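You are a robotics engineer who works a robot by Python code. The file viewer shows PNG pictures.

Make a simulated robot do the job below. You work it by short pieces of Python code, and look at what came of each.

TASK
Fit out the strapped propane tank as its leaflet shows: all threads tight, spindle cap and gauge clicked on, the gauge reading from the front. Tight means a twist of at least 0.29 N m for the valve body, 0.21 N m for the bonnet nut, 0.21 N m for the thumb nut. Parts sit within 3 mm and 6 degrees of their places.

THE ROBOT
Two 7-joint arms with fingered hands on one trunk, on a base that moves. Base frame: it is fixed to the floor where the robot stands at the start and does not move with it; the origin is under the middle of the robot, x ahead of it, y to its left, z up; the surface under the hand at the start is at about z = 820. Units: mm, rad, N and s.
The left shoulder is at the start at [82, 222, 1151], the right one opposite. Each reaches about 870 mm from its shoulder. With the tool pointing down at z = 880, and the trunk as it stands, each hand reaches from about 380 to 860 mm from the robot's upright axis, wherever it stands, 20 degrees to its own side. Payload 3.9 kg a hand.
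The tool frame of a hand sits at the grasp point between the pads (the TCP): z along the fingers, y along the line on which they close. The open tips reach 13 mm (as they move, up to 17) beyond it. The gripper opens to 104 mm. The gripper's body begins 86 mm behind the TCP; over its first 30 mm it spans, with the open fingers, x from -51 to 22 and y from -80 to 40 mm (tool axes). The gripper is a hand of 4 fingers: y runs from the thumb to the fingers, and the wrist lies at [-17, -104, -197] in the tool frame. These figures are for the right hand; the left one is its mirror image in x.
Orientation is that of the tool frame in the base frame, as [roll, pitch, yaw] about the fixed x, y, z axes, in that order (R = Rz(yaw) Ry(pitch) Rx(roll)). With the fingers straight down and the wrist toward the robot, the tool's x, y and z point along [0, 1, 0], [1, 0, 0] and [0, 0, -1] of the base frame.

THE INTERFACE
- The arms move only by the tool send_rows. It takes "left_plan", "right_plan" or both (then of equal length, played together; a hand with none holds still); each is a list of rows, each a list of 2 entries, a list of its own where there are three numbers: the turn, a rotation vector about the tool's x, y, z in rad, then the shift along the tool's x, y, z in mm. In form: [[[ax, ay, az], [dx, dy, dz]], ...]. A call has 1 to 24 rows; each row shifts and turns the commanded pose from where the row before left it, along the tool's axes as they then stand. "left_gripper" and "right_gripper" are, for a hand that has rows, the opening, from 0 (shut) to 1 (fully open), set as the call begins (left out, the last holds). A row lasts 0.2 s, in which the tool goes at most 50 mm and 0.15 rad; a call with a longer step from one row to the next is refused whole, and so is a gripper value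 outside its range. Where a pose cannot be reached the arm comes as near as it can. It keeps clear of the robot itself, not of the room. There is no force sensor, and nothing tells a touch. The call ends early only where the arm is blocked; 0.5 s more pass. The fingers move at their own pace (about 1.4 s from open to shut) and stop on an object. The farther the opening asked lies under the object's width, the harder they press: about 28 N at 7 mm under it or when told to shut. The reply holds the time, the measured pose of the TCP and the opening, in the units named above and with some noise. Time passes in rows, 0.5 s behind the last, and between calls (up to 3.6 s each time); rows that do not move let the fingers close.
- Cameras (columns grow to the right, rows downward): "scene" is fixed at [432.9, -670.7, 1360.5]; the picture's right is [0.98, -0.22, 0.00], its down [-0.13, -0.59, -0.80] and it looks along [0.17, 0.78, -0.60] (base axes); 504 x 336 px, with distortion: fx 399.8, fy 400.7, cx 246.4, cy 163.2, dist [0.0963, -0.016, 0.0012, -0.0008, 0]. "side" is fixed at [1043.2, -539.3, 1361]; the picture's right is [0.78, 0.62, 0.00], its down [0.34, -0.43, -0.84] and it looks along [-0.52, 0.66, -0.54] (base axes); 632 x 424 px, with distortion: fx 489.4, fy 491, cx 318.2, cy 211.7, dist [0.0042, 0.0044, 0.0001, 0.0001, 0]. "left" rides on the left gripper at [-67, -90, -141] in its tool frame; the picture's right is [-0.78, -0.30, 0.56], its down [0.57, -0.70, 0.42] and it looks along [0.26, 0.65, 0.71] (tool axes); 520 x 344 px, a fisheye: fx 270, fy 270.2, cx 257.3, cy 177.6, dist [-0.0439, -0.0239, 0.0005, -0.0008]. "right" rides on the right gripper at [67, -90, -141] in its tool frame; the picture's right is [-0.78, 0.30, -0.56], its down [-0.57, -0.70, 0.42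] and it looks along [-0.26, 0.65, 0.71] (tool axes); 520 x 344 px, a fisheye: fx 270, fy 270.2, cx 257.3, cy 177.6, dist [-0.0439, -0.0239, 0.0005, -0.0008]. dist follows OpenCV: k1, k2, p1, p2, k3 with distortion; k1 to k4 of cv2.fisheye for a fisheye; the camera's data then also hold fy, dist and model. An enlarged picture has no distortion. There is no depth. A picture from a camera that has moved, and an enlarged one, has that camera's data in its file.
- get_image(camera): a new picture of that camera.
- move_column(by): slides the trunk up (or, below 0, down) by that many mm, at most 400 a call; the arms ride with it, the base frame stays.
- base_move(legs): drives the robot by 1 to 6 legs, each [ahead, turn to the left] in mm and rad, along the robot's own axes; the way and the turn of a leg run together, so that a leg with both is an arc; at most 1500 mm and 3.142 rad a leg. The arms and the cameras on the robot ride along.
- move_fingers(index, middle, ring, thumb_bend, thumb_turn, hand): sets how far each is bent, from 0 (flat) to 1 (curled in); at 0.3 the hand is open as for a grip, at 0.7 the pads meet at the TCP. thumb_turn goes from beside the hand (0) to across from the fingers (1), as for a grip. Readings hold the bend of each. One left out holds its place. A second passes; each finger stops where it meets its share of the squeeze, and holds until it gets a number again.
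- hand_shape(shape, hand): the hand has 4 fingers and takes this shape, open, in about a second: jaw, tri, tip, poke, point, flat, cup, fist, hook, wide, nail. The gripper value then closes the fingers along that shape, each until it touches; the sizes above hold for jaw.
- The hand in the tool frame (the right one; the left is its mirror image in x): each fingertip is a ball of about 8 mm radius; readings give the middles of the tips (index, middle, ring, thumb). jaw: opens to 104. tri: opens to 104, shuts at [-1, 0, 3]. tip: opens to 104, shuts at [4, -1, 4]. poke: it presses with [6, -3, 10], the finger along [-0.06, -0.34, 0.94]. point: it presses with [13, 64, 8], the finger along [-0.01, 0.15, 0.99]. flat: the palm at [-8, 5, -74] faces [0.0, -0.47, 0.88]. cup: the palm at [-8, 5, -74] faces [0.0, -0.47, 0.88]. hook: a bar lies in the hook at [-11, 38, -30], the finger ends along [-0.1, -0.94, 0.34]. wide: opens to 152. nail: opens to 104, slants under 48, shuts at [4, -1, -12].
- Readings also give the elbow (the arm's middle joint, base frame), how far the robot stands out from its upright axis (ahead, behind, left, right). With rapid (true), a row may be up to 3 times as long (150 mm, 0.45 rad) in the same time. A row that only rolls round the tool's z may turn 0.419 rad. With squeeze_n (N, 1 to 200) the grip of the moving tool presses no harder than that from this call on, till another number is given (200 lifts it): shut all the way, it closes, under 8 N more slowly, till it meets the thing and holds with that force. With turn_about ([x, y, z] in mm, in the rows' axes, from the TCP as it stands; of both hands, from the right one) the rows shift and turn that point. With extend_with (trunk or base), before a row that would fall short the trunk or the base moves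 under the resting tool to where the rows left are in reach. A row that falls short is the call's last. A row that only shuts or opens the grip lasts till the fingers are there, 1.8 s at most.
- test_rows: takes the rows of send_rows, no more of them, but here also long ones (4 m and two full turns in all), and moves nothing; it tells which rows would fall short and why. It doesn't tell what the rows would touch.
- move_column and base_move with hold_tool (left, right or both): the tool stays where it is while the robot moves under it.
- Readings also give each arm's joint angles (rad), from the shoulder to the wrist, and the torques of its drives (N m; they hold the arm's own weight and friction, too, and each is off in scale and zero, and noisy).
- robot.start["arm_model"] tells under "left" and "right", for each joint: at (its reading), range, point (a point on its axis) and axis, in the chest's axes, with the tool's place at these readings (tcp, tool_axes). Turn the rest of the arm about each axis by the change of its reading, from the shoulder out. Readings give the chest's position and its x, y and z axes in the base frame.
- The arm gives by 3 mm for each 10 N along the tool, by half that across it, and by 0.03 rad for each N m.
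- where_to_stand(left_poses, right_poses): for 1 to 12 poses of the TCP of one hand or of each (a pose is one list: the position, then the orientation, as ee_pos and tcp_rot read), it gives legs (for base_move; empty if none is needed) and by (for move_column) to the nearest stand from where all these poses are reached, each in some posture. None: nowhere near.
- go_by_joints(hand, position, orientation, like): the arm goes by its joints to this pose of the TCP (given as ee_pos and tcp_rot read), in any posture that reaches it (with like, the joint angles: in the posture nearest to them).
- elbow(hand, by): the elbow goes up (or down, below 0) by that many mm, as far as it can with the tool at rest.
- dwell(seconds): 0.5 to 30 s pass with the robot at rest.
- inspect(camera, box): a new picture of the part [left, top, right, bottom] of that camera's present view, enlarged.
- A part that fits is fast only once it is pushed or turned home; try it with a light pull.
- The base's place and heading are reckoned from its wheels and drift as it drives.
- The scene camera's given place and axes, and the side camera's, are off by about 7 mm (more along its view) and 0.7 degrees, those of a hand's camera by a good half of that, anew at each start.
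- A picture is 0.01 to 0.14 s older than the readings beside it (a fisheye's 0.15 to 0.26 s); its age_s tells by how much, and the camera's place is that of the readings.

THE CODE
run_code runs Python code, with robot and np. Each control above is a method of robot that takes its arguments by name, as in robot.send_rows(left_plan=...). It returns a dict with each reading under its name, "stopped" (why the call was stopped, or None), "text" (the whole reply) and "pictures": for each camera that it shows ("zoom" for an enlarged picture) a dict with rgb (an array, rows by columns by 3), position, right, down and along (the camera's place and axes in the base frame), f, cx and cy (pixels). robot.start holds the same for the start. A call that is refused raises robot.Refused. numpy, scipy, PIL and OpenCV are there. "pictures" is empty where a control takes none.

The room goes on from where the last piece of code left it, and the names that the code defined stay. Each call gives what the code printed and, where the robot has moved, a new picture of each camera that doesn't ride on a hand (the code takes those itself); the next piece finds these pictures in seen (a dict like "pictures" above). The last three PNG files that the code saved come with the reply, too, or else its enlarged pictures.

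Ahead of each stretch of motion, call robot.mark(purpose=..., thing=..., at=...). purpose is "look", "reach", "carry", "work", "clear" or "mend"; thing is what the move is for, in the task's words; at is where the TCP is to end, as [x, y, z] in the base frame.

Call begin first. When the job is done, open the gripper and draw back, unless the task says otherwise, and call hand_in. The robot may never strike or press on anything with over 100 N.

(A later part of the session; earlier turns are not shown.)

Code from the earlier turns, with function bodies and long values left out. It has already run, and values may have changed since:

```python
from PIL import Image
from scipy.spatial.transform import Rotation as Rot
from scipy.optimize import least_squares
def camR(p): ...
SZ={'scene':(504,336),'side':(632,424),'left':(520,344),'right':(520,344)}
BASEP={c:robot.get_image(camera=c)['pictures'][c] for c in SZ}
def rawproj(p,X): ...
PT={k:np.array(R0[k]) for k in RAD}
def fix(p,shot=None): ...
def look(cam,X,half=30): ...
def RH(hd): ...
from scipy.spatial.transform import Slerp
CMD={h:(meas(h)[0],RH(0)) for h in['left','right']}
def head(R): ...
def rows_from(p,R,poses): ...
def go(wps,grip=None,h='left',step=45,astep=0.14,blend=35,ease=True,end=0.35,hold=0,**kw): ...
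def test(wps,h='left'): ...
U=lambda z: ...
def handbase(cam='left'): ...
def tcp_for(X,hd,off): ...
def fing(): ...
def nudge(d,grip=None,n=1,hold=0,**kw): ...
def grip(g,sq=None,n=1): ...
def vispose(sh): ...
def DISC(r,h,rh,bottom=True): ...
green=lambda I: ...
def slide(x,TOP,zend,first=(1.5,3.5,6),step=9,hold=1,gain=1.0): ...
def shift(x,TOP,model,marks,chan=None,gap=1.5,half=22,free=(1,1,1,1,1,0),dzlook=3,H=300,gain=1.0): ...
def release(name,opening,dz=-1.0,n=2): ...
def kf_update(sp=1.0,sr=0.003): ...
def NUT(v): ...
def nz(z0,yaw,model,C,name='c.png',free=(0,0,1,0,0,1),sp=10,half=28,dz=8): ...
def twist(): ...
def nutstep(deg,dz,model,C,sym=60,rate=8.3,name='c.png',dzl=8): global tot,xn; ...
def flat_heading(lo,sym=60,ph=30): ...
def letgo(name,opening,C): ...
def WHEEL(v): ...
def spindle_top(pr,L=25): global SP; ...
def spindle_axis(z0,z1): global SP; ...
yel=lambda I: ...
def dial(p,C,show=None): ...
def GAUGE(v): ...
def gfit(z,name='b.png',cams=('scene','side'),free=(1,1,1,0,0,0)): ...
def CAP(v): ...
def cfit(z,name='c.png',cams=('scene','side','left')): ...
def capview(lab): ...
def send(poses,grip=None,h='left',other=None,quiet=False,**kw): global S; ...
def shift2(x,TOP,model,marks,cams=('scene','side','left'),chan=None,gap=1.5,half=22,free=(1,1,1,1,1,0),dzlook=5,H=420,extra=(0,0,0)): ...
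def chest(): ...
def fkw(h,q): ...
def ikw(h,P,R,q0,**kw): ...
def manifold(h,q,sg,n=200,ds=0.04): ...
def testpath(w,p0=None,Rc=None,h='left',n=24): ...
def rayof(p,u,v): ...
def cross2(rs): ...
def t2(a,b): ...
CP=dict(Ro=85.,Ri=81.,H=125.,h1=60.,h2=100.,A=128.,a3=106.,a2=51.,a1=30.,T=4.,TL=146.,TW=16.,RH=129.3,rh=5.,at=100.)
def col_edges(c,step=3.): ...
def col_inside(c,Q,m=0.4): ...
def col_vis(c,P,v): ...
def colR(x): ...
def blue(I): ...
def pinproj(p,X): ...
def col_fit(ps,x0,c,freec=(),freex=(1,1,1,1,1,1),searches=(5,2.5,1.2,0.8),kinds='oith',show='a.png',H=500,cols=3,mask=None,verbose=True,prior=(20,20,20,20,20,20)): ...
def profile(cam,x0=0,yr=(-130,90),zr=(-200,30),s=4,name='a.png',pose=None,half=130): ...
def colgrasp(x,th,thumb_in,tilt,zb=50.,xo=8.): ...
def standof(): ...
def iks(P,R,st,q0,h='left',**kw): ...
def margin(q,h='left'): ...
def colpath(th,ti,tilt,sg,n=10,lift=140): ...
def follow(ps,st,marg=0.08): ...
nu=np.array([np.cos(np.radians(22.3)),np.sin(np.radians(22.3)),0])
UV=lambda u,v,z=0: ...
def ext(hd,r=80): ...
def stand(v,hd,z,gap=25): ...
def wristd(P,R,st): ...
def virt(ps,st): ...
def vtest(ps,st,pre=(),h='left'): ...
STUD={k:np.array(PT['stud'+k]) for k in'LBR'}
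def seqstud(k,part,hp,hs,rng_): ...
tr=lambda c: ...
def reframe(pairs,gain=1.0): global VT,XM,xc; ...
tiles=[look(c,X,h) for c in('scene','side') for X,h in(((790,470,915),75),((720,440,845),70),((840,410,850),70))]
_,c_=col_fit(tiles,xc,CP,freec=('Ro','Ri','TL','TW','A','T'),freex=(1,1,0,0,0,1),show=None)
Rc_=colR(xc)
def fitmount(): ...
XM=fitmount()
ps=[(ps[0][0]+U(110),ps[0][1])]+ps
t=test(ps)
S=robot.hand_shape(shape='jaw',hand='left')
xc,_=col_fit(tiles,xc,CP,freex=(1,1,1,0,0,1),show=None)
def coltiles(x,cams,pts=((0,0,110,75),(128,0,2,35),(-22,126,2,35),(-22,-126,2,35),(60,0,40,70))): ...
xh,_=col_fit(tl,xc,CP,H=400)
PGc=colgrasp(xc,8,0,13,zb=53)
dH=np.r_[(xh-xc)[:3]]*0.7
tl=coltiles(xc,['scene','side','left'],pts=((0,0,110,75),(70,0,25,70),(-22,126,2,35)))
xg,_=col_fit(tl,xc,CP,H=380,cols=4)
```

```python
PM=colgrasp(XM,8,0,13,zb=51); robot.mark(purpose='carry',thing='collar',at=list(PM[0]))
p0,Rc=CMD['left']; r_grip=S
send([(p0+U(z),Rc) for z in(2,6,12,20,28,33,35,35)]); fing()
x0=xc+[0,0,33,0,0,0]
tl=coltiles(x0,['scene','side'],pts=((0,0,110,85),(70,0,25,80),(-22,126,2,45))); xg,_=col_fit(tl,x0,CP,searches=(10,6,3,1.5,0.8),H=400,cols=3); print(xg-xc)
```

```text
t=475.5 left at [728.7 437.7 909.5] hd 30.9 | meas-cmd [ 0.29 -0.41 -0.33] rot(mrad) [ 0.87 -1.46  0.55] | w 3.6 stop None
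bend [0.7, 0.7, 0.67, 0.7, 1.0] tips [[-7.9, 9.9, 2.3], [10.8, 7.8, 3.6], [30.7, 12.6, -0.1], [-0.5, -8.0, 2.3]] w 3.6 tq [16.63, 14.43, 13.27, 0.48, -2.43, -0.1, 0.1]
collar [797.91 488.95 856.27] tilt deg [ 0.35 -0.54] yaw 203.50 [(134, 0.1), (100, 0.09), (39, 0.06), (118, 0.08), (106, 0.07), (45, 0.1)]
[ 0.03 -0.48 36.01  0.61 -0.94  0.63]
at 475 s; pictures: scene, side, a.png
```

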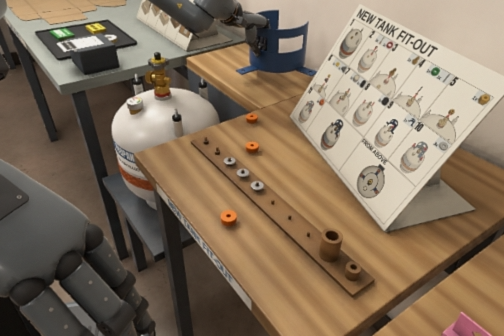

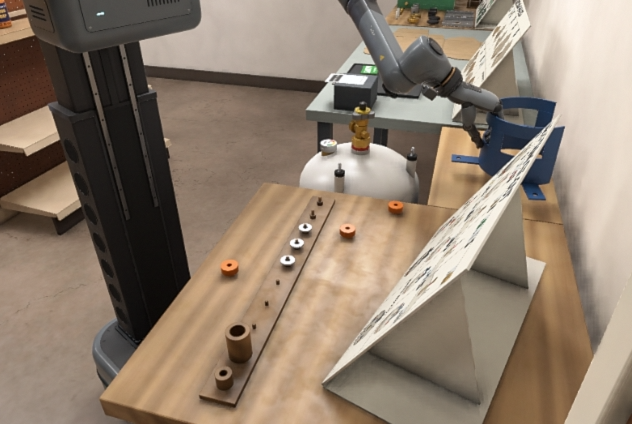

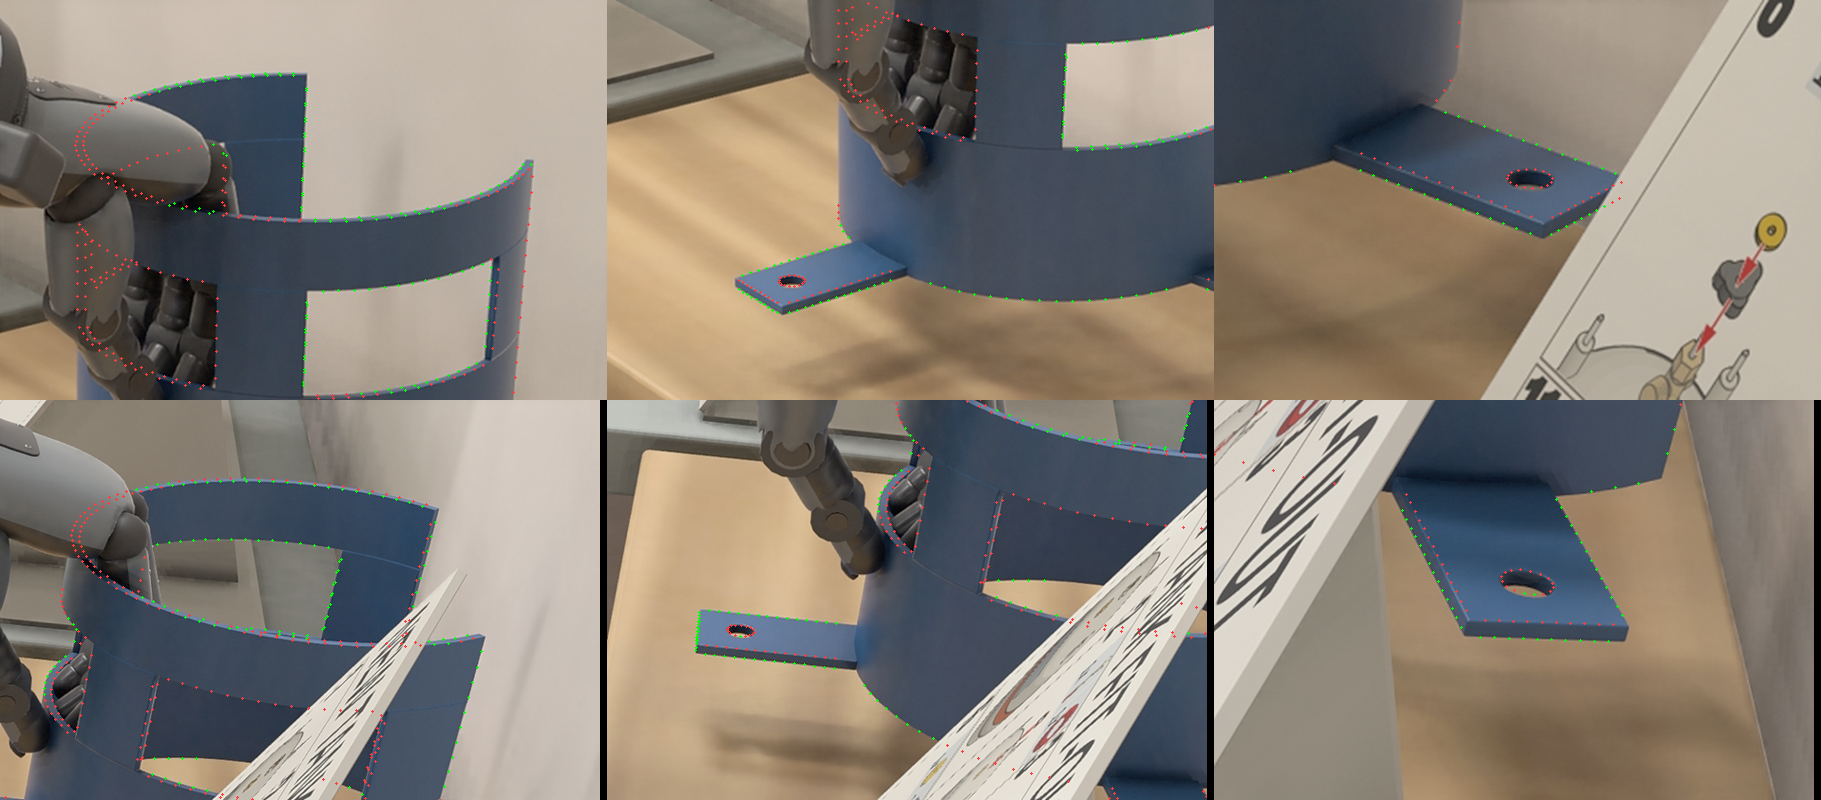

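```python
def toolfor(x,xnow,pose):
    G=colR(x)@colR(xnow).T; return x[:3]+G@(pose[0]-xnow[:3]),G@pose[1]
base_pose=CMD['left']; xb=xg.copy()
sm=lambda t:np.clip(t,0,1)**2*(3-2*np.clip(t,0,1))
XH=XM+[0,0,33,0,0,0]; ts=np.linspace(0,1,600); dense=[]
for t in ts:
    s=sm((t-0.02)/0.80); x_=xb*(1-s)+XH*s; x_[5]=xb[5]+(XH[5]-xb[5])*sm((t-0.04)/0.80)
    x_[2]=xb[2]+(972-xb[2])*(1-(1-np.clip(t/0.36,0,1))**2)-(972-XH[2])*sm((t-0.68)/0.32); dense.append(x_)
dp=[toolfor(x_,xb,base_pose) for x_ in dense]
ds=np.array([max(np.linalg.norm(b[0]-a[0])/26,Rot.from_matrix(a[1].T@b[1]).magnitude()/0.125) for a,b in zip(dp,dp[1:])]); s=np.r_[0,np.cumsum(ds)]
v=np.minimum(1,np.minimum(np.sqrt(0.12+0.5*s),np.sqrt(0.04+0.25*(s[-1]-s)))); s=np.r_[0,np.cumsum(ds/np.minimum(v[1:],v[:-1]))]; n=int(np.ceil(s[-1]))
idx=np.searchsorted(s,np.linspace(0,s[-1],n+1)[1:]-1e-9); ps=[dp[i] for i in idx]
for i in idx[::2]: print(dense[i].round(0),round(np.linalg.norm(dense[i][:2]-XM[:2])),round(dense[i][:3]@nu))
t=test(ps[1::2]+[toolfor(XM,xb,base_pose)]); print(n,t)
```

```text
[798. 489. 869.   1.  -1. 203.] 367 924
[789. 487. 909.   1.  -1. 201.] 358 915
[761. 479. 943.   1.  -1. 189.] 329 886
[731. 471. 960.   0.  -1. 175.] 298 855
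[702. 464. 968.   0.  -1. 160.] 268 825
[672. 456. 972.   0.  -1. 146.] 238 795
[644. 449. 972.   0.  -1. 132.] 208 766
[615. 441. 972.   0.  -0. 117.] 179 737
[588. 434. 972.   0.  -0. 103.] 150 708
[560. 427. 972.   0.  -0.  89.] 121 680
[533. 420. 972.   0.  -0.  75.] 94 653
[506. 413. 972.   0.  -0.  61.] 66 625
[480. 406. 972.   0.  -0.  46.] 38 598
[455. 399. 965.   0.  -0.  32.] 13 573
[443. 396. 923.   0.   0.  23.] 0 560
[443. 396. 888.   0.   0.  23.] 0 560
[443. 396. 865.   0.   0.  23.] 0 560
34 every row is in reach
left fingertips at the last pose, as now bent (base frame): [[500.0, 448.0, 880.0], [511.0, 433.0, 878.0], [517.0, 413.0, 883.0], [519.0, 450.0, 876.0]]
at 475 s; pictures: scene, side
```

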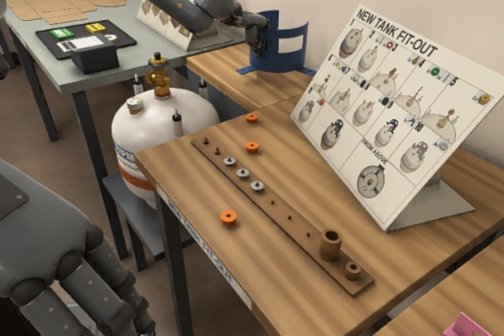

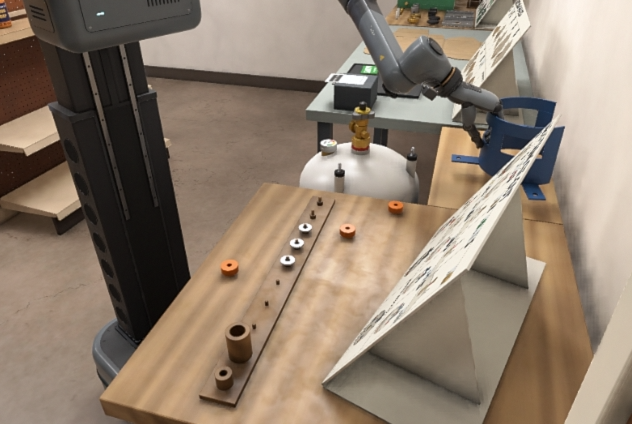

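```python
k=int(np.searchsorted(ts,0.83))
ds1=np.array([max(np.linalg.norm(b[0]-a[0])/42,Rot.from_matrix(a[1].T@b[1]).magnitude()/0.147) for a,b in zip(dp[:k],dp[1:k+1])]); s1_=np.r_[0,np.cumsum(ds1)]; print(s1_[-1],dense[k].round(0))
if s1_[-1]>23.9:
    k=int(np.searchsorted(s1_,23.6))
    s1_=s1_[:k+1]
sl=Slerp(np.arange(k+1),Rot.from_matrix([d[1] for d in dp[:k+1]])); fi=np.interp(np.linspace(0,s1_[-1],25)[1:],s1_,np.arange(k+1))
psA=[(np.array([np.interp(f,np.arange(k+1),[d[0][j] for d in dp[:k+1]]) for j in range(3)]),sl(f).as_matrix()) for f in fi]
print(k,dense[k].round(0),max(np.linalg.norm(r[0]) for r in rows_from(*CMD['left'],psA)))
t=test(psA); assert 'every row' in t,t
send(psA); fing(); print(S['left_joint angles'])
x0=dense[k].copy(); tl=coltiles(x0,['scene','side'],pts=((0,0,60,110),(-22,-126,2,45),(128,0,2,45))); xg,_=col_fit(tl,x0,CP,searches=(10,6,3,1.5,0.8),H=400,cols=3); print(xg-x0)
```

```text
22.791090690771963 [443. 396. 920.   0.   0.  23.]
498 [443. 396. 920.   0.   0.  23.] 0.1395954292447743
t=481.4 left at [515.2 445.4 975.4] hd -149.8 | meas-cmd [ 3.13 -0.48  1.19] rot(mrad) [  5.77 -10.69  -0.75] | w 3.2 stop None
bend [0.7, 0.7, 0.67, 0.7, 1.0] tips [[-9.2, 9.9, 3.1], [11.2, 8.1, 2.3], [29.4, 11.9, -0.4], [-0.2, -7.5, 1.7]] w 3.2 tq [14.71, 13.61, 9.49, -1.81, 1.68, 2.22, -0.01]
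[0.757, 1.354, -1.141, 1.007, -1.126, 1.969, 0.356]
collar [448.4  394.45 918.38] tilt deg [-0.41 -0.94] yaw 23.88 [(217, 0.14), (53, 0.17), (35, 0.05), (217, 0.14), (48, 0.08), (54, 0.17)]
[ 5.89 -1.69 -1.31 -0.72 -1.63  1.02]
at 481 s; pictures: scene, side, a.png
```

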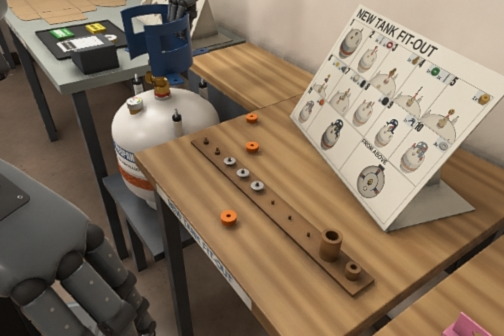

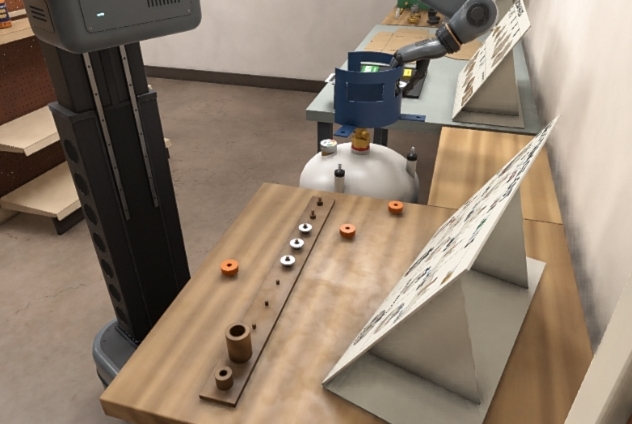

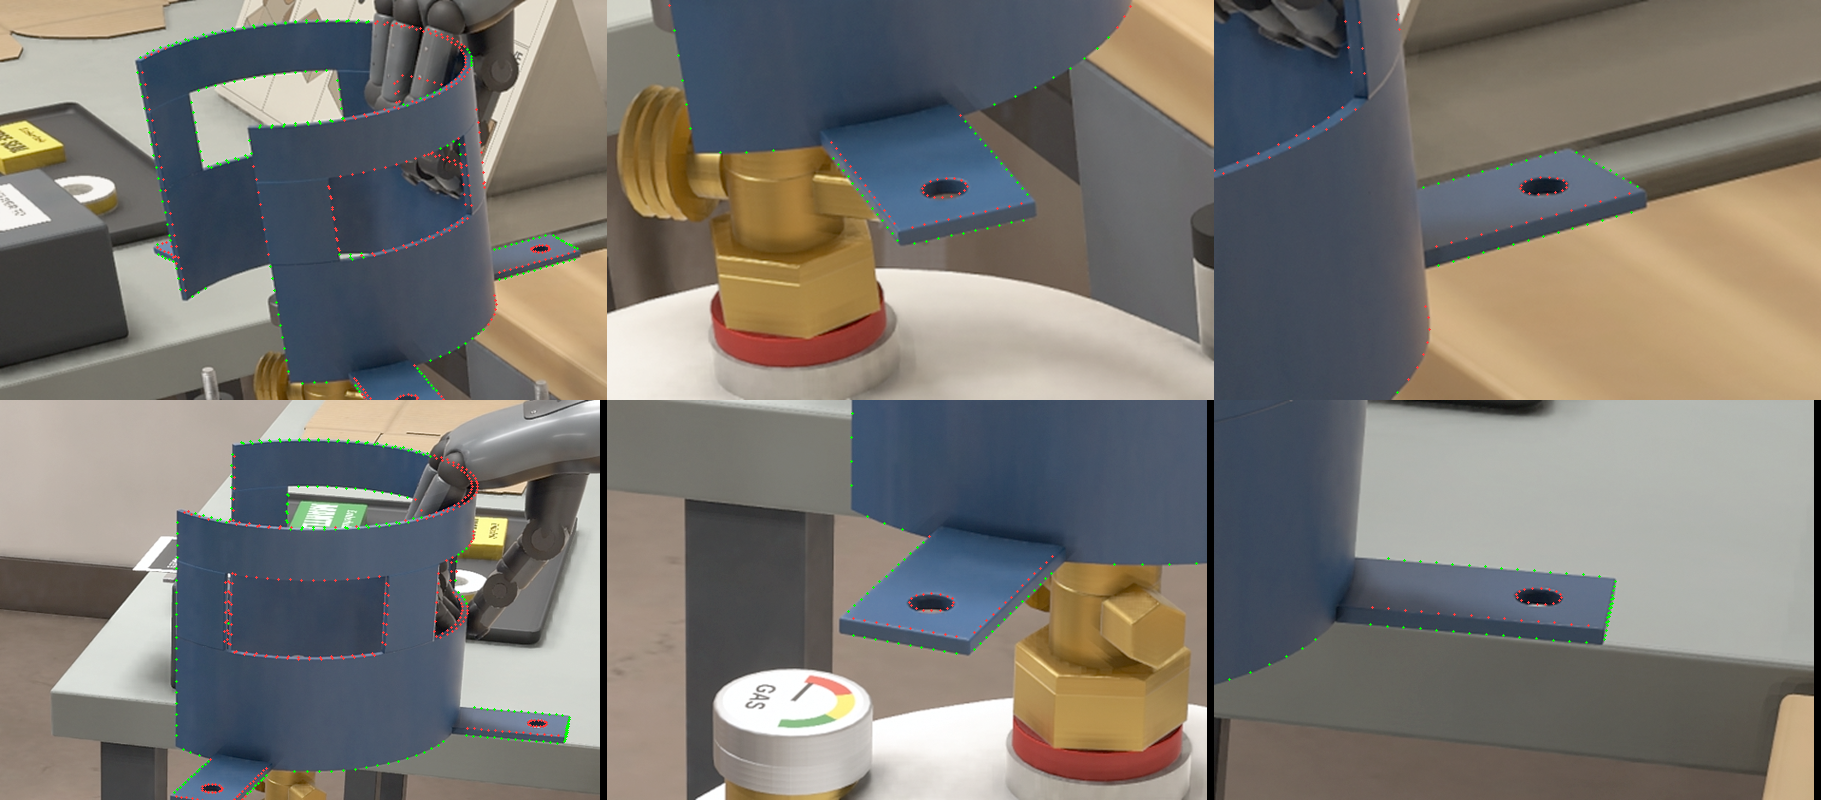

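```python
def holes(x): return {k:x[:3]+colR(x)@[128.05*np.cos(np.radians(a)),128.05*np.sin(np.radians(a)),0] for k,a in zip('BLR',(0,100,-100))}
def colmeas(x0,cams=('scene','side'),searches=(5,2.5,1.2,0.8),H=400):
    tl=coltiles(x0,cams,pts=((0,0,60,110),(-22,-126,2,40),(128,0,2,40),(-22,126,2,40))); x_,_=col_fit(tl,x0,CP,searches=searches,H=H,cols=4)
    print({k:(v-STUD[k]).round(1).tolist() for k,v in holes(x_).items()}); return x_
xg=colmeas(xg,searches=(2.5,1.2,0.8))
X1=XM+[0,0,24.5,0,0,0]; P1=toolfor(X1,xg,CMD['left']); Pm=toolfor(X1+[0,0,35,0,0,0],xg,CMD['left'])
t=test([Pm,P1,toolfor(XM-[0,0,3,0,0,0],xg,CMD['left'])]); assert 'every row' in t,t
go([(Pm[0],Pm[1],15),P1],step=20,end=0.2,hold=3); print(S['left_joint angles'])
xg=colmeas(X1)
```

```text
collar [448.46 394.31 918.36] tilt deg [-0.42 -0.95] yaw 23.88 [(223, 0.14), (49, 0.19), (34, 0.12), (24, 0.12), (221, 0.15), (47, 0.09), (51, 0.11), (1, 0.12)]
{'B': [5.0, 0.4, 74.8], 'L': [3.9, -3.2, 71.3], 'R': [8.3, -1.3, 74.7]}
t=483.4 left at [508.5 447.  904.1] hd -150.6 | meas-cmd [ 0.5   0.92 -0.77] rot(mrad) [-0.06 -2.01  1.11] | w 3.2 stop None
[0.723, 1.204, -1.194, 0.836, -1.185, 1.913, 0.26]
collar [439.07 395.55 850.66] tilt deg [-0.61  0.43] yaw 23.01 [(229, 0.15), (47, 0.13), (34, 0.08), (24, 0.08), (264, 0.12), (45, 0.09), (50, 0.16), (45, 0.06)]
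{'B': [-3.6, -0.2, 4.1], 'L': [-3.8, -0.8, 4.9], 'R': [-3.0, -0.5, 6.7]}
at 483 s; pictures: scene, side, a.png
```

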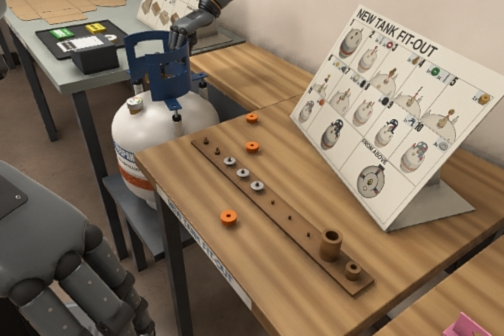

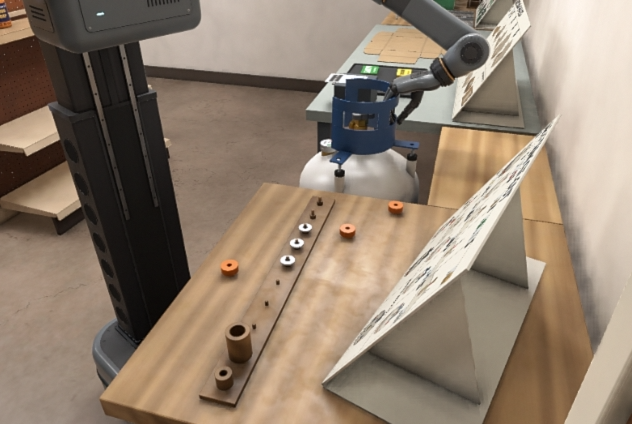

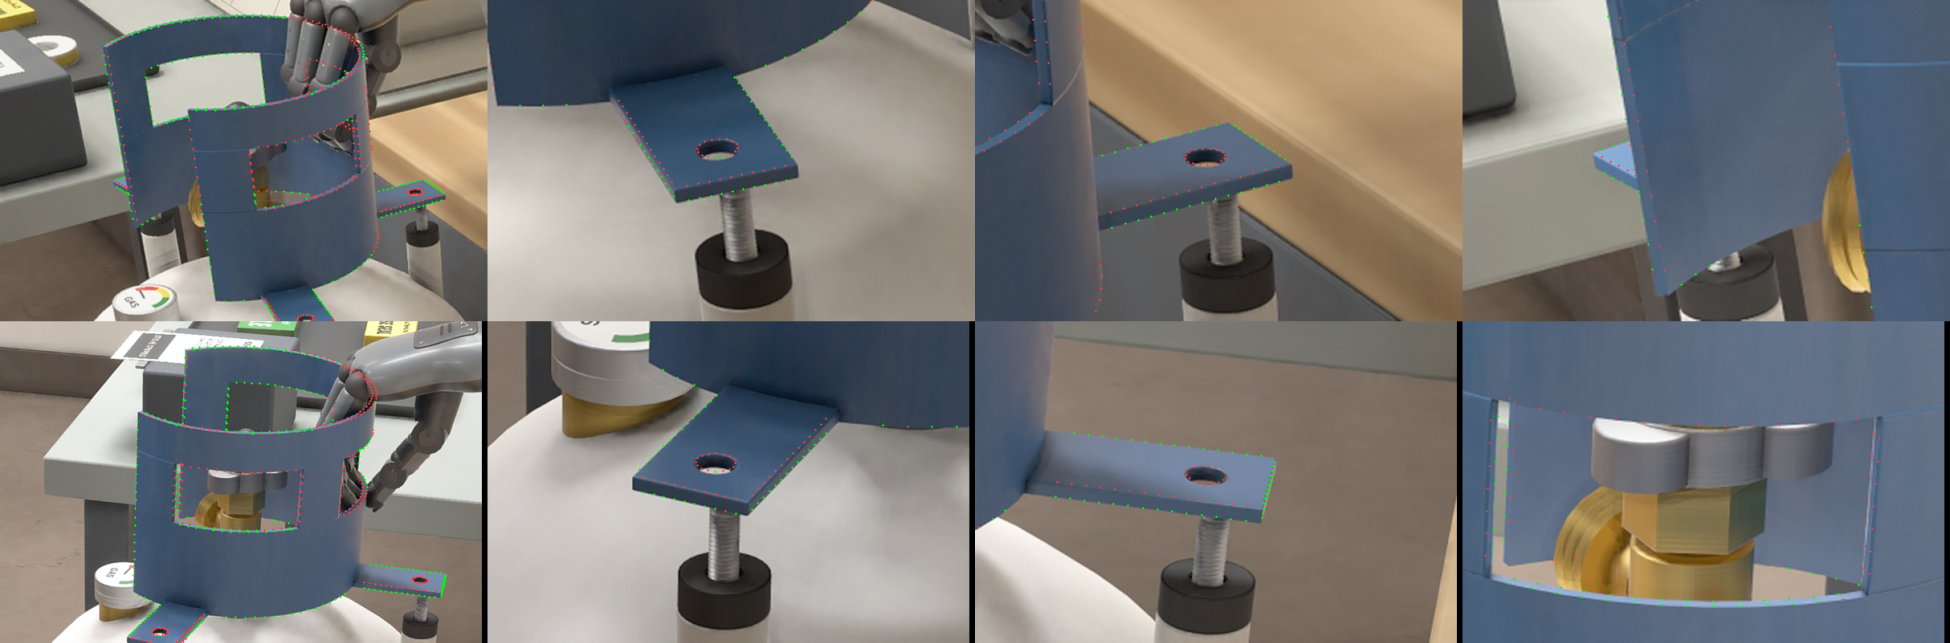

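```python
X1=XM+[0,0,22.6,0,0,0]; Xt=X1.copy(); Xt[3:5]=0.25*xg[3:5]; Xt[:2]=xg[:2]+0.9*(X1[:2]-xg[:2]); P1=toolfor(Xt,xg,CMD['left'])
go([P1],step=3,astep=0.02,hold=3); xg=colmeas(X1)
```

```text
t=484.7 left at [511.  446.6 904.6] hd -150.5 | meas-cmd [0.02 0.68 1.8 ] rot(mrad) [1.81 2.32 4.64] | w 3.2 stop None
collar [442.69 396.28 848.94] tilt deg [-0.07  0.37] yaw 23.05 [(238, 0.15), (54, 0.11), (34, 0.21), (24, 0.08), (268, 0.12), (48, 0.09), (51, 0.09), (42, 0.1)]
{'B': [-0.1, 0.6, 3.0], 'L': [-0.3, -0.2, 4.2], 'R': [0.7, 0.3, 3.8]}
at 485 s; pictures: scene, side, a.png
```

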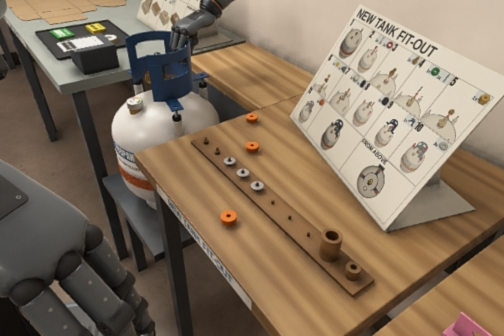

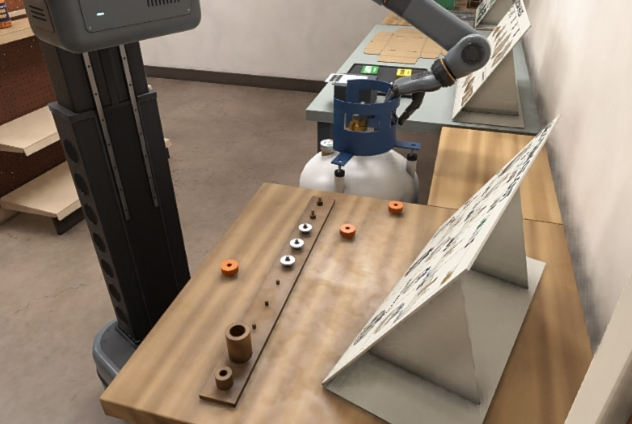

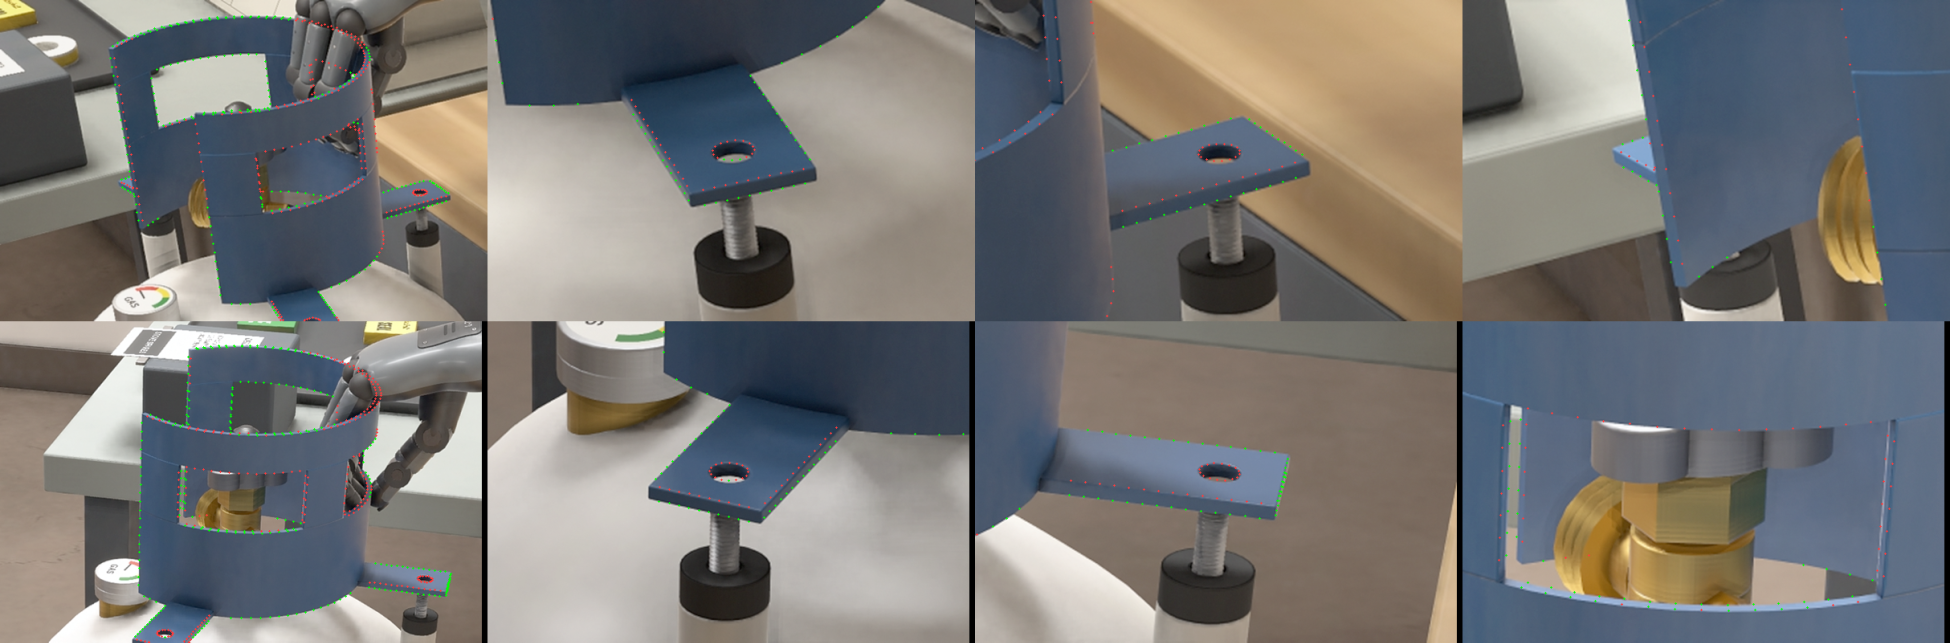

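```python
p0,Rc=CMD['left']; d=np.array([-0.1,-0.2,0])
send([(p0+d-U(z),Rc) for z in(1.5,3.5,6,9,11.5,11.5)]); fing(); xg=colmeas(xg-[0,0,10.5,0,0,0])
```

```text
t=486.3 left at [509.7 446.1 891.2] hd -150.5 | meas-cmd [-1.18  0.38 -0.1 ] rot(mrad) [1.81 2.32 4.64] | w 3.5 stop None
bend [0.7, 0.7, 0.67, 0.7, 1.0] tips [[-9.2, 9.9, 3.1], [11.3, 7.0, 2.1], [29.4, 11.9, -0.4], [-0.2, -7.5, 1.7]] w 3.5 tq [16.33, 13.22, 8.42, -1.6, 1.32, 2.32, 0.11]
collar [441.76 395.86 837.18] tilt deg [-0.14  0.3 ] yaw 23.20 [(222, 0.15), (55, 0.1), (35, 0.15), (25, 0.08), (268, 0.13), (48, 0.09), (51, 0.08), (54, 0.13)]
{'B': [-1.1, 0.5, -8.7], 'L': [-1.5, -0.8, -7.8], 'R': [0.1, -0.1, -7.8]}
at 486 s; pictures: scene, side, a.png
```

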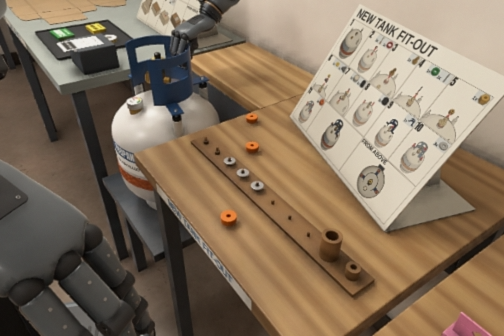

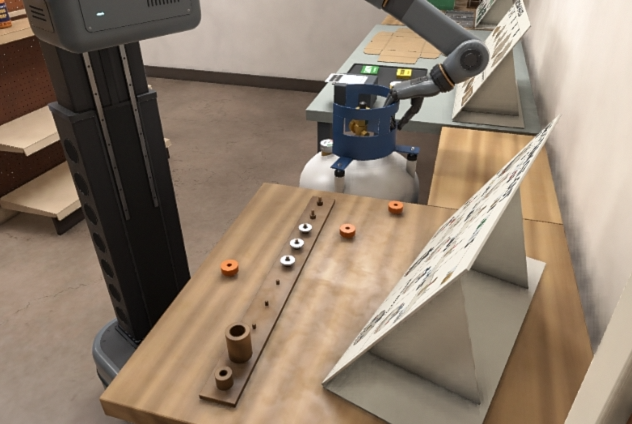

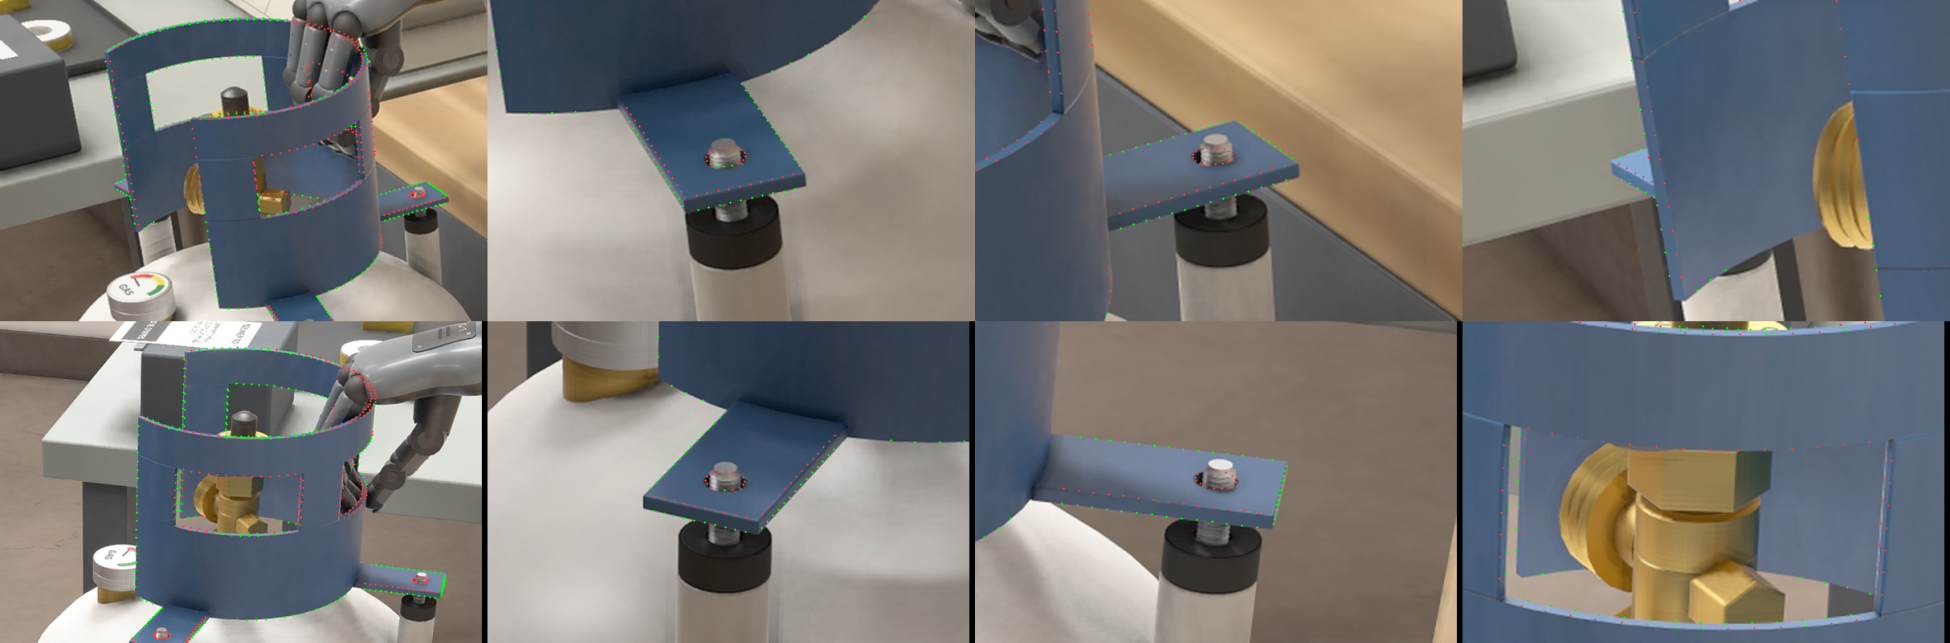

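```python
p0,Rc=CMD['left']; d=np.array([0.6,0.2,0])
send([(p0+d-U(z),Rc) for z in(3.5,7.5,10.5,12.5,12.5)]); fing(); xg=colmeas(XM.copy()); print(xg-XM)
```

```text
t=487.5 left at [511.2 447.3 880.3] hd -150.6 | meas-cmd [-0.28  1.38  1.5 ] rot(mrad) [2.78 0.57 2.6 ] | w 3.7 stop None
bend [0.7, 0.7, 0.67, 0.7, 1.0] tips [[-9.2, 9.9, 3.1], [11.3, 8.0, 3.2], [29.4, 11.9, -0.4], [-0.2, -7.5, 1.7]] w 3.7 tq [15.18, 13.2, 7.23, -0.81, 1.26, 1.86, 0.01]
collar [443.53 396.76 825.64] tilt deg [-0.1  0.2] yaw 22.95 [(214, 0.15), (54, 0.11), (36, 0.17), (24, 0.11), (250, 0.13), (45, 0.19), (50, 0.13), (42, 0.1)]
{'B': [0.9, 0.9, -20.0], 'L': [0.7, 0.4, -19.4], 'R': [1.4, 0.7, -19.3]}
[ 1.01  0.62  0.44 -0.18  0.34  0.15]
at 487 s; pictures: scene, side, a.png
```

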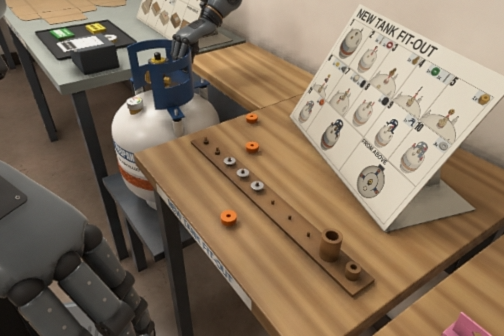

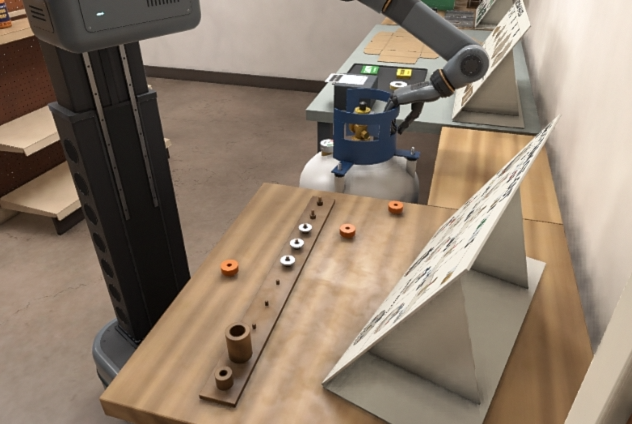

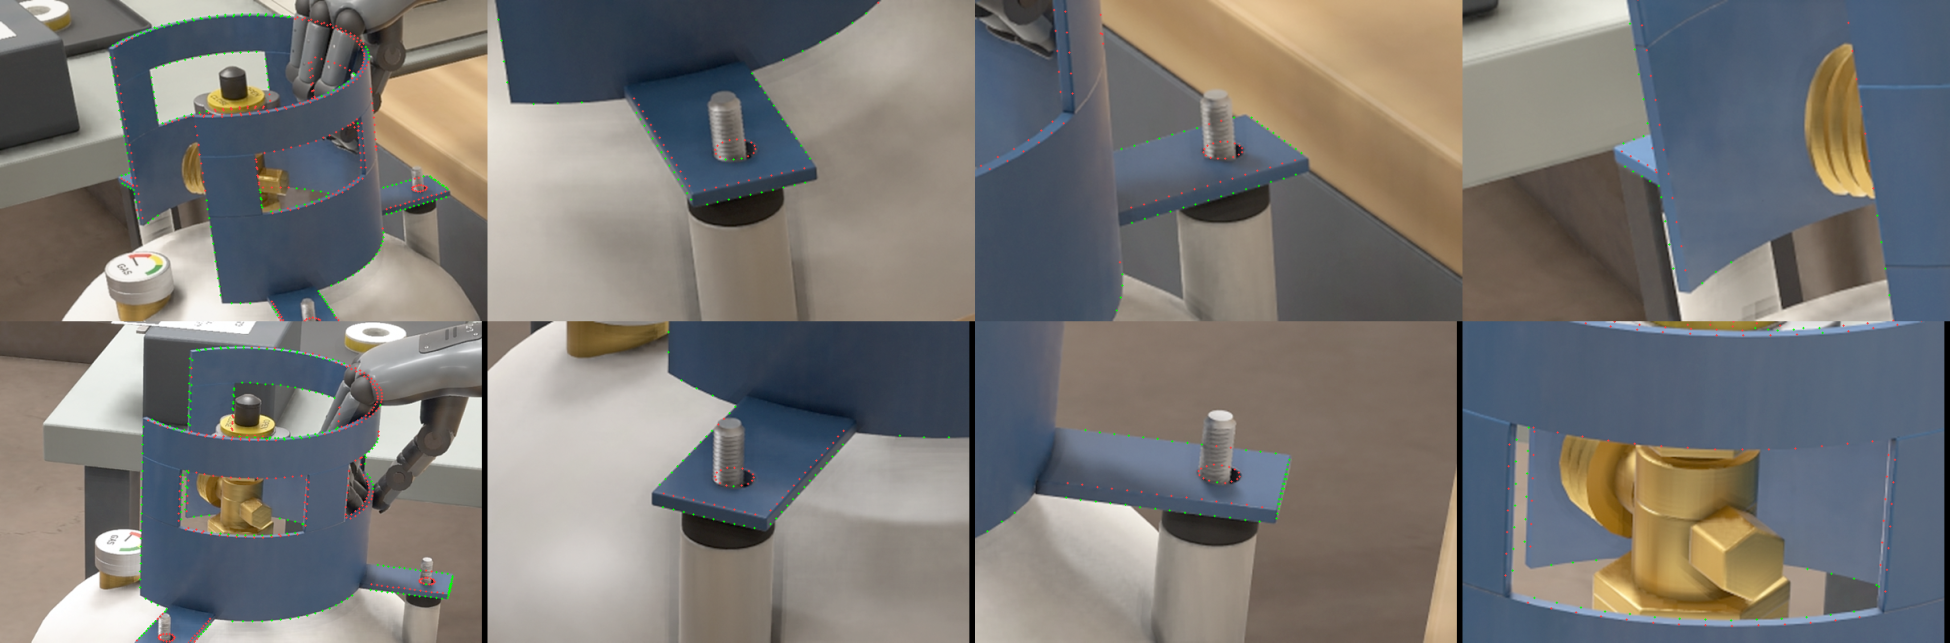

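```python
p0,Rc=CMD['left']; w=[(p0+U(70),Rc,25),(p0+U(112)+[12,0,0],RH(-146)@Rot.from_rotvec([0,0,0]).as_matrix())]
w[1]=(w[1][0],Rot.from_matrix([Rc,RH(-146)]).mean([0.7,0.3]).as_matrix())
t=testpath(w); assert 'every row' in t,t
robot.mark(purpose='clear',thing='collar',at=list(w[-1][0]))
send([(p0,Rc)]*2,0.22); fing()
assert S['left_gripper_width']>17
go(w,step=30); xg=colmeas(XM.copy()); print(xg-XM); xcol=xg.copy()
```

```text
t=489.6 left at [513.1 446.7 880. ] hd -150.6 | meas-cmd [1.62 0.78 1.2 ] rot(mrad) [0.55 0.47 3.62] | w 24.3 stop None
bend [0.61, 0.62, 0.61, 0.6, 1.0] tips [[-7.5, 19.5, 3.8], [11.0, 19.9, 3.0], [29.8, 20.0, -0.6], [0.9, -21.7, 3.3]] w 24.3 tq [14.24, 12.37, 6.73, -1.43, 0.68, 0.67, -0.04]
t=491.3 left at [522.7 446.8 992.1] hd -149.3 | meas-cmd [-0.78  0.88  1.3 ] rot(mrad) [ 0.86 -2.53  0.76] | w 24.3 stop None
collar [443.52 396.89 825.16] tilt deg [-0.05  0.01] yaw 22.94 [(248, 0.14), (54, 0.12), (36, 0.15), (24, 0.15), (266, 0.14), (45, 0.2), (50, 0.13), (45, 0.1)]
{'B': [0.9, 1.0, -20.0], 'L': [0.7, 0.6, -20.0], 'R': [1.3, 0.8, -19.9]}
[ 1.    0.76 -0.04 -0.08  0.02  0.14]
at 491 s; pictures: scene, side, a.png
```

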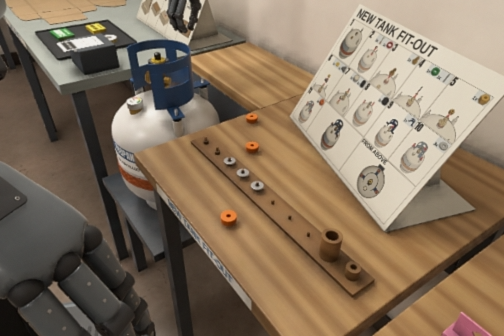

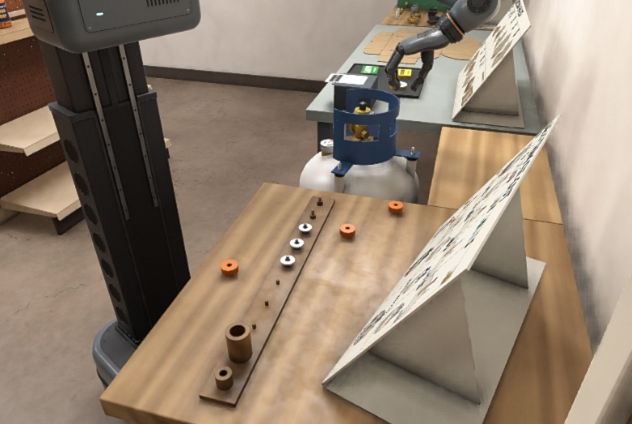

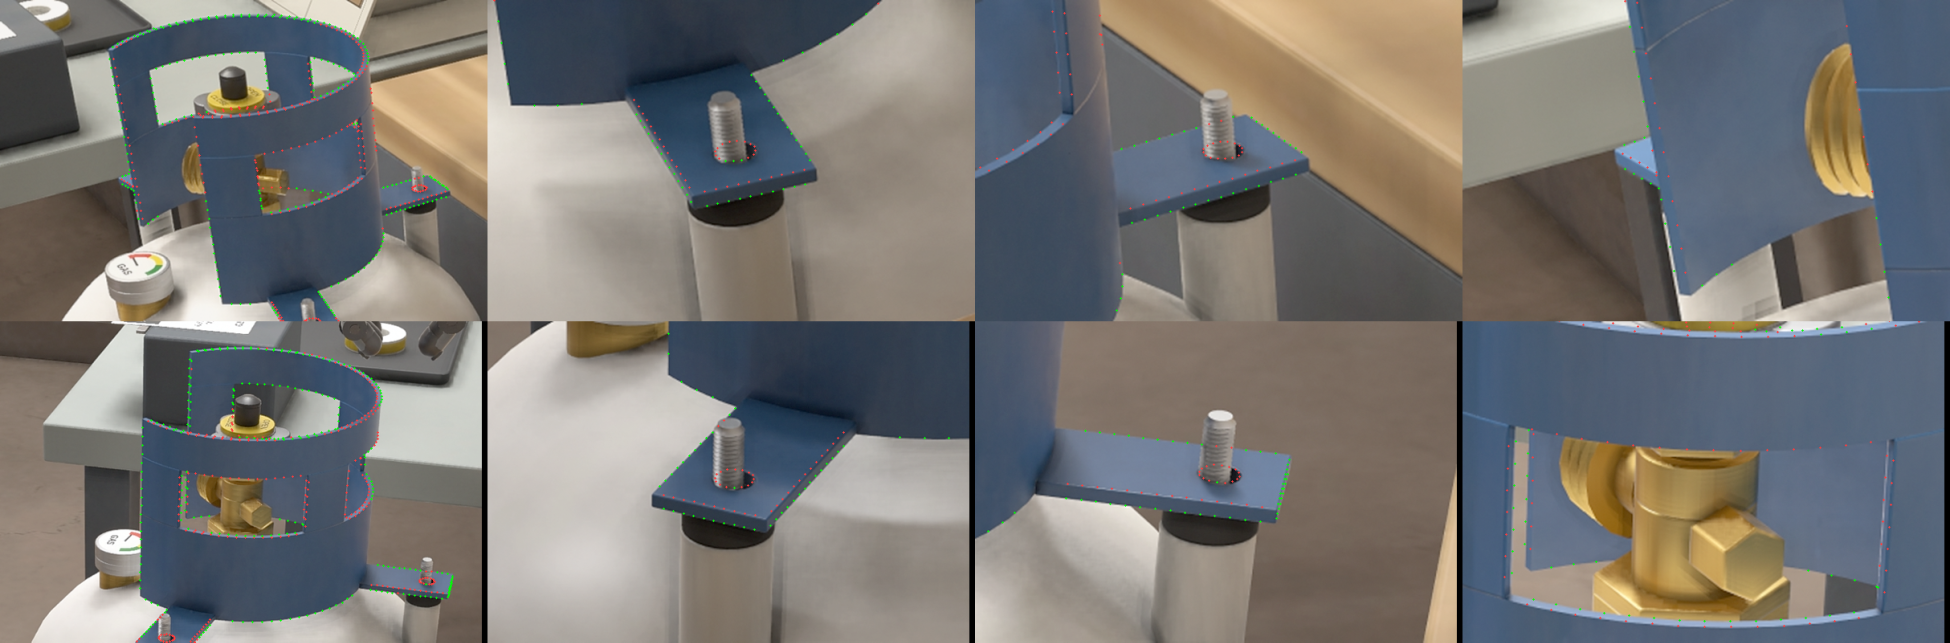

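```python
def handballs(w=28):
    """rough spheres of the left hand in shape tri, opening w"""
    e=(w-15)/2; out=[]
    def chain(pts,n=5):
        pts=np.array(pts,float)
        for a,b in zip(pts,pts[1:]): out.extend(a+(b-a)*t for t in np.linspace(0,1,n))
    chain([(0,-28,-90,17),(0,-31-0.3*e,-68,18),(0,-37-0.4*e,-47,14),(0,-28-0.75*e,-16,12),(0,-17-e,3,9.5)])
    chain([(-12,30,-78,12),(-11,31+0.8*e,-30,12.5),(-10,23+e,-5,11.5),(-9,15+e,3,9.5)])
    chain([(11,35,-83,12),(11,40+0.8*e,-32,12.5),(11,27+e,-6,11.5),(11,15+e,3,9.5)])
    chain([(36,30,-80,12),(33,17,-38,12.5),(31,-4,-45,11.5),(30,-5,-62,9.5)])
    for x_ in(-9,12,35): chain([(x_,20,-88,16),(x_,-15,-108,17),(x_*0.8+2,-45,-122,17)])
    chain([(17,-58,-135,33),(17,-75,-158,38),(17,-104,-197,52)]); chain([(-67,-90,-141,21),(-72,-104,-157,22)])
    return np.array(out)
def wallgap(P,R,w=28,B=None):
    B=handballs(w) if B is None else B; W=P+B[:,:3]@R.T; q=(W-xcol[:3])@colR(xcol); r=np.hypot(q[:,0],q[:,1]); a=np.abs(np.degrees(np.arctan2(q[:,1],q[:,0])))
    dr=np.where(a<130,np.maximum(r-86,0),np.hypot(r*np.cos(np.radians(a-130))-84.5,r*np.sin(np.radians(a-130)))); dz=np.maximum(q[:,2]-125,0)
    g=np.hypot(dr,dz)-B[:,3]; i=g.argmin(); return g[i],B[i,:3].round()
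AZ={k:np.degrees(np.arctan2(*(STUD[k]-XM[:3])[1::-1])) for k in'LBR'}; print(AZ)
for w_,z in((22,840),(38,840),(30,846),(42,846)):
    print(w_,z,[(d,round(wallgap(np.r_[STUD['B'][:2],z]-RH(AZ['B']-90+d)@[1.5,-0.5,0],RH(AZ['B']-90+d),w_)[0])) for d in range(-60,61,10)])
offW=(1.5,-0.5,3.6); W1=np.array(PT['w1']); PW=tcp_for(W1-U(1.5),-130,offW); TR=STUD['R']
p0,Rc=CMD['left']
print(test([(np.array([560,330,990.]),RH(-140)),(PW+U(65),-130),(PW,-130),(PW+U(45),-130),(TR+[15,-50,45],-160),(TR+U(20),-165),(TR-U(8),-165),(TR+[10,-30,45],-160)]))
```

```text
{'L': np.float64(122.7988995952723), 'B': np.float64(22.803123327656348), 'R': np.float64(-77.20821691513227)}
22 840 [(-60, -7), (-50, -5), (-40, -1), (-30, 3), (-20, 9), (-10, 12), (0, 14), (10, 10), (20, 9), (30, 4), (40, -1), (50, -5), (60, -7)]
38 840 [(-60, -12), (-50, -9), (-40, -4), (-30, 2), (-20, 8), (-10, 12), (0, 14), (10, 10), (20, 9), (30, 4), (40, -1), (50, -5), (60, -8)]
30 846 [(-60, -10), (-50, -7), (-40, -3), (-30, 2), (-20, 8), (-10, 12), (0, 14), (10, 12), (20, 10), (30, 6), (40, 3), (50, -1), (60, -6)]
42 846 [(-60, -12), (-50, -10), (-40, -5), (-30, 1), (-20, 8), (-10, 12), (0, 14), (10, 12), (20, 10), (30, 6), (40, 2), (50, -3), (60, -8)]
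every row is in reach
left fingertips at the last pose, as now bent (base frame): [[460.0, 243.0, 887.0], [467.0, 225.0, 887.0], [473.0, 206.0, 890.0], [501.0, 249.0, 888.0]]
at 491 s; pictures: scene, side
```

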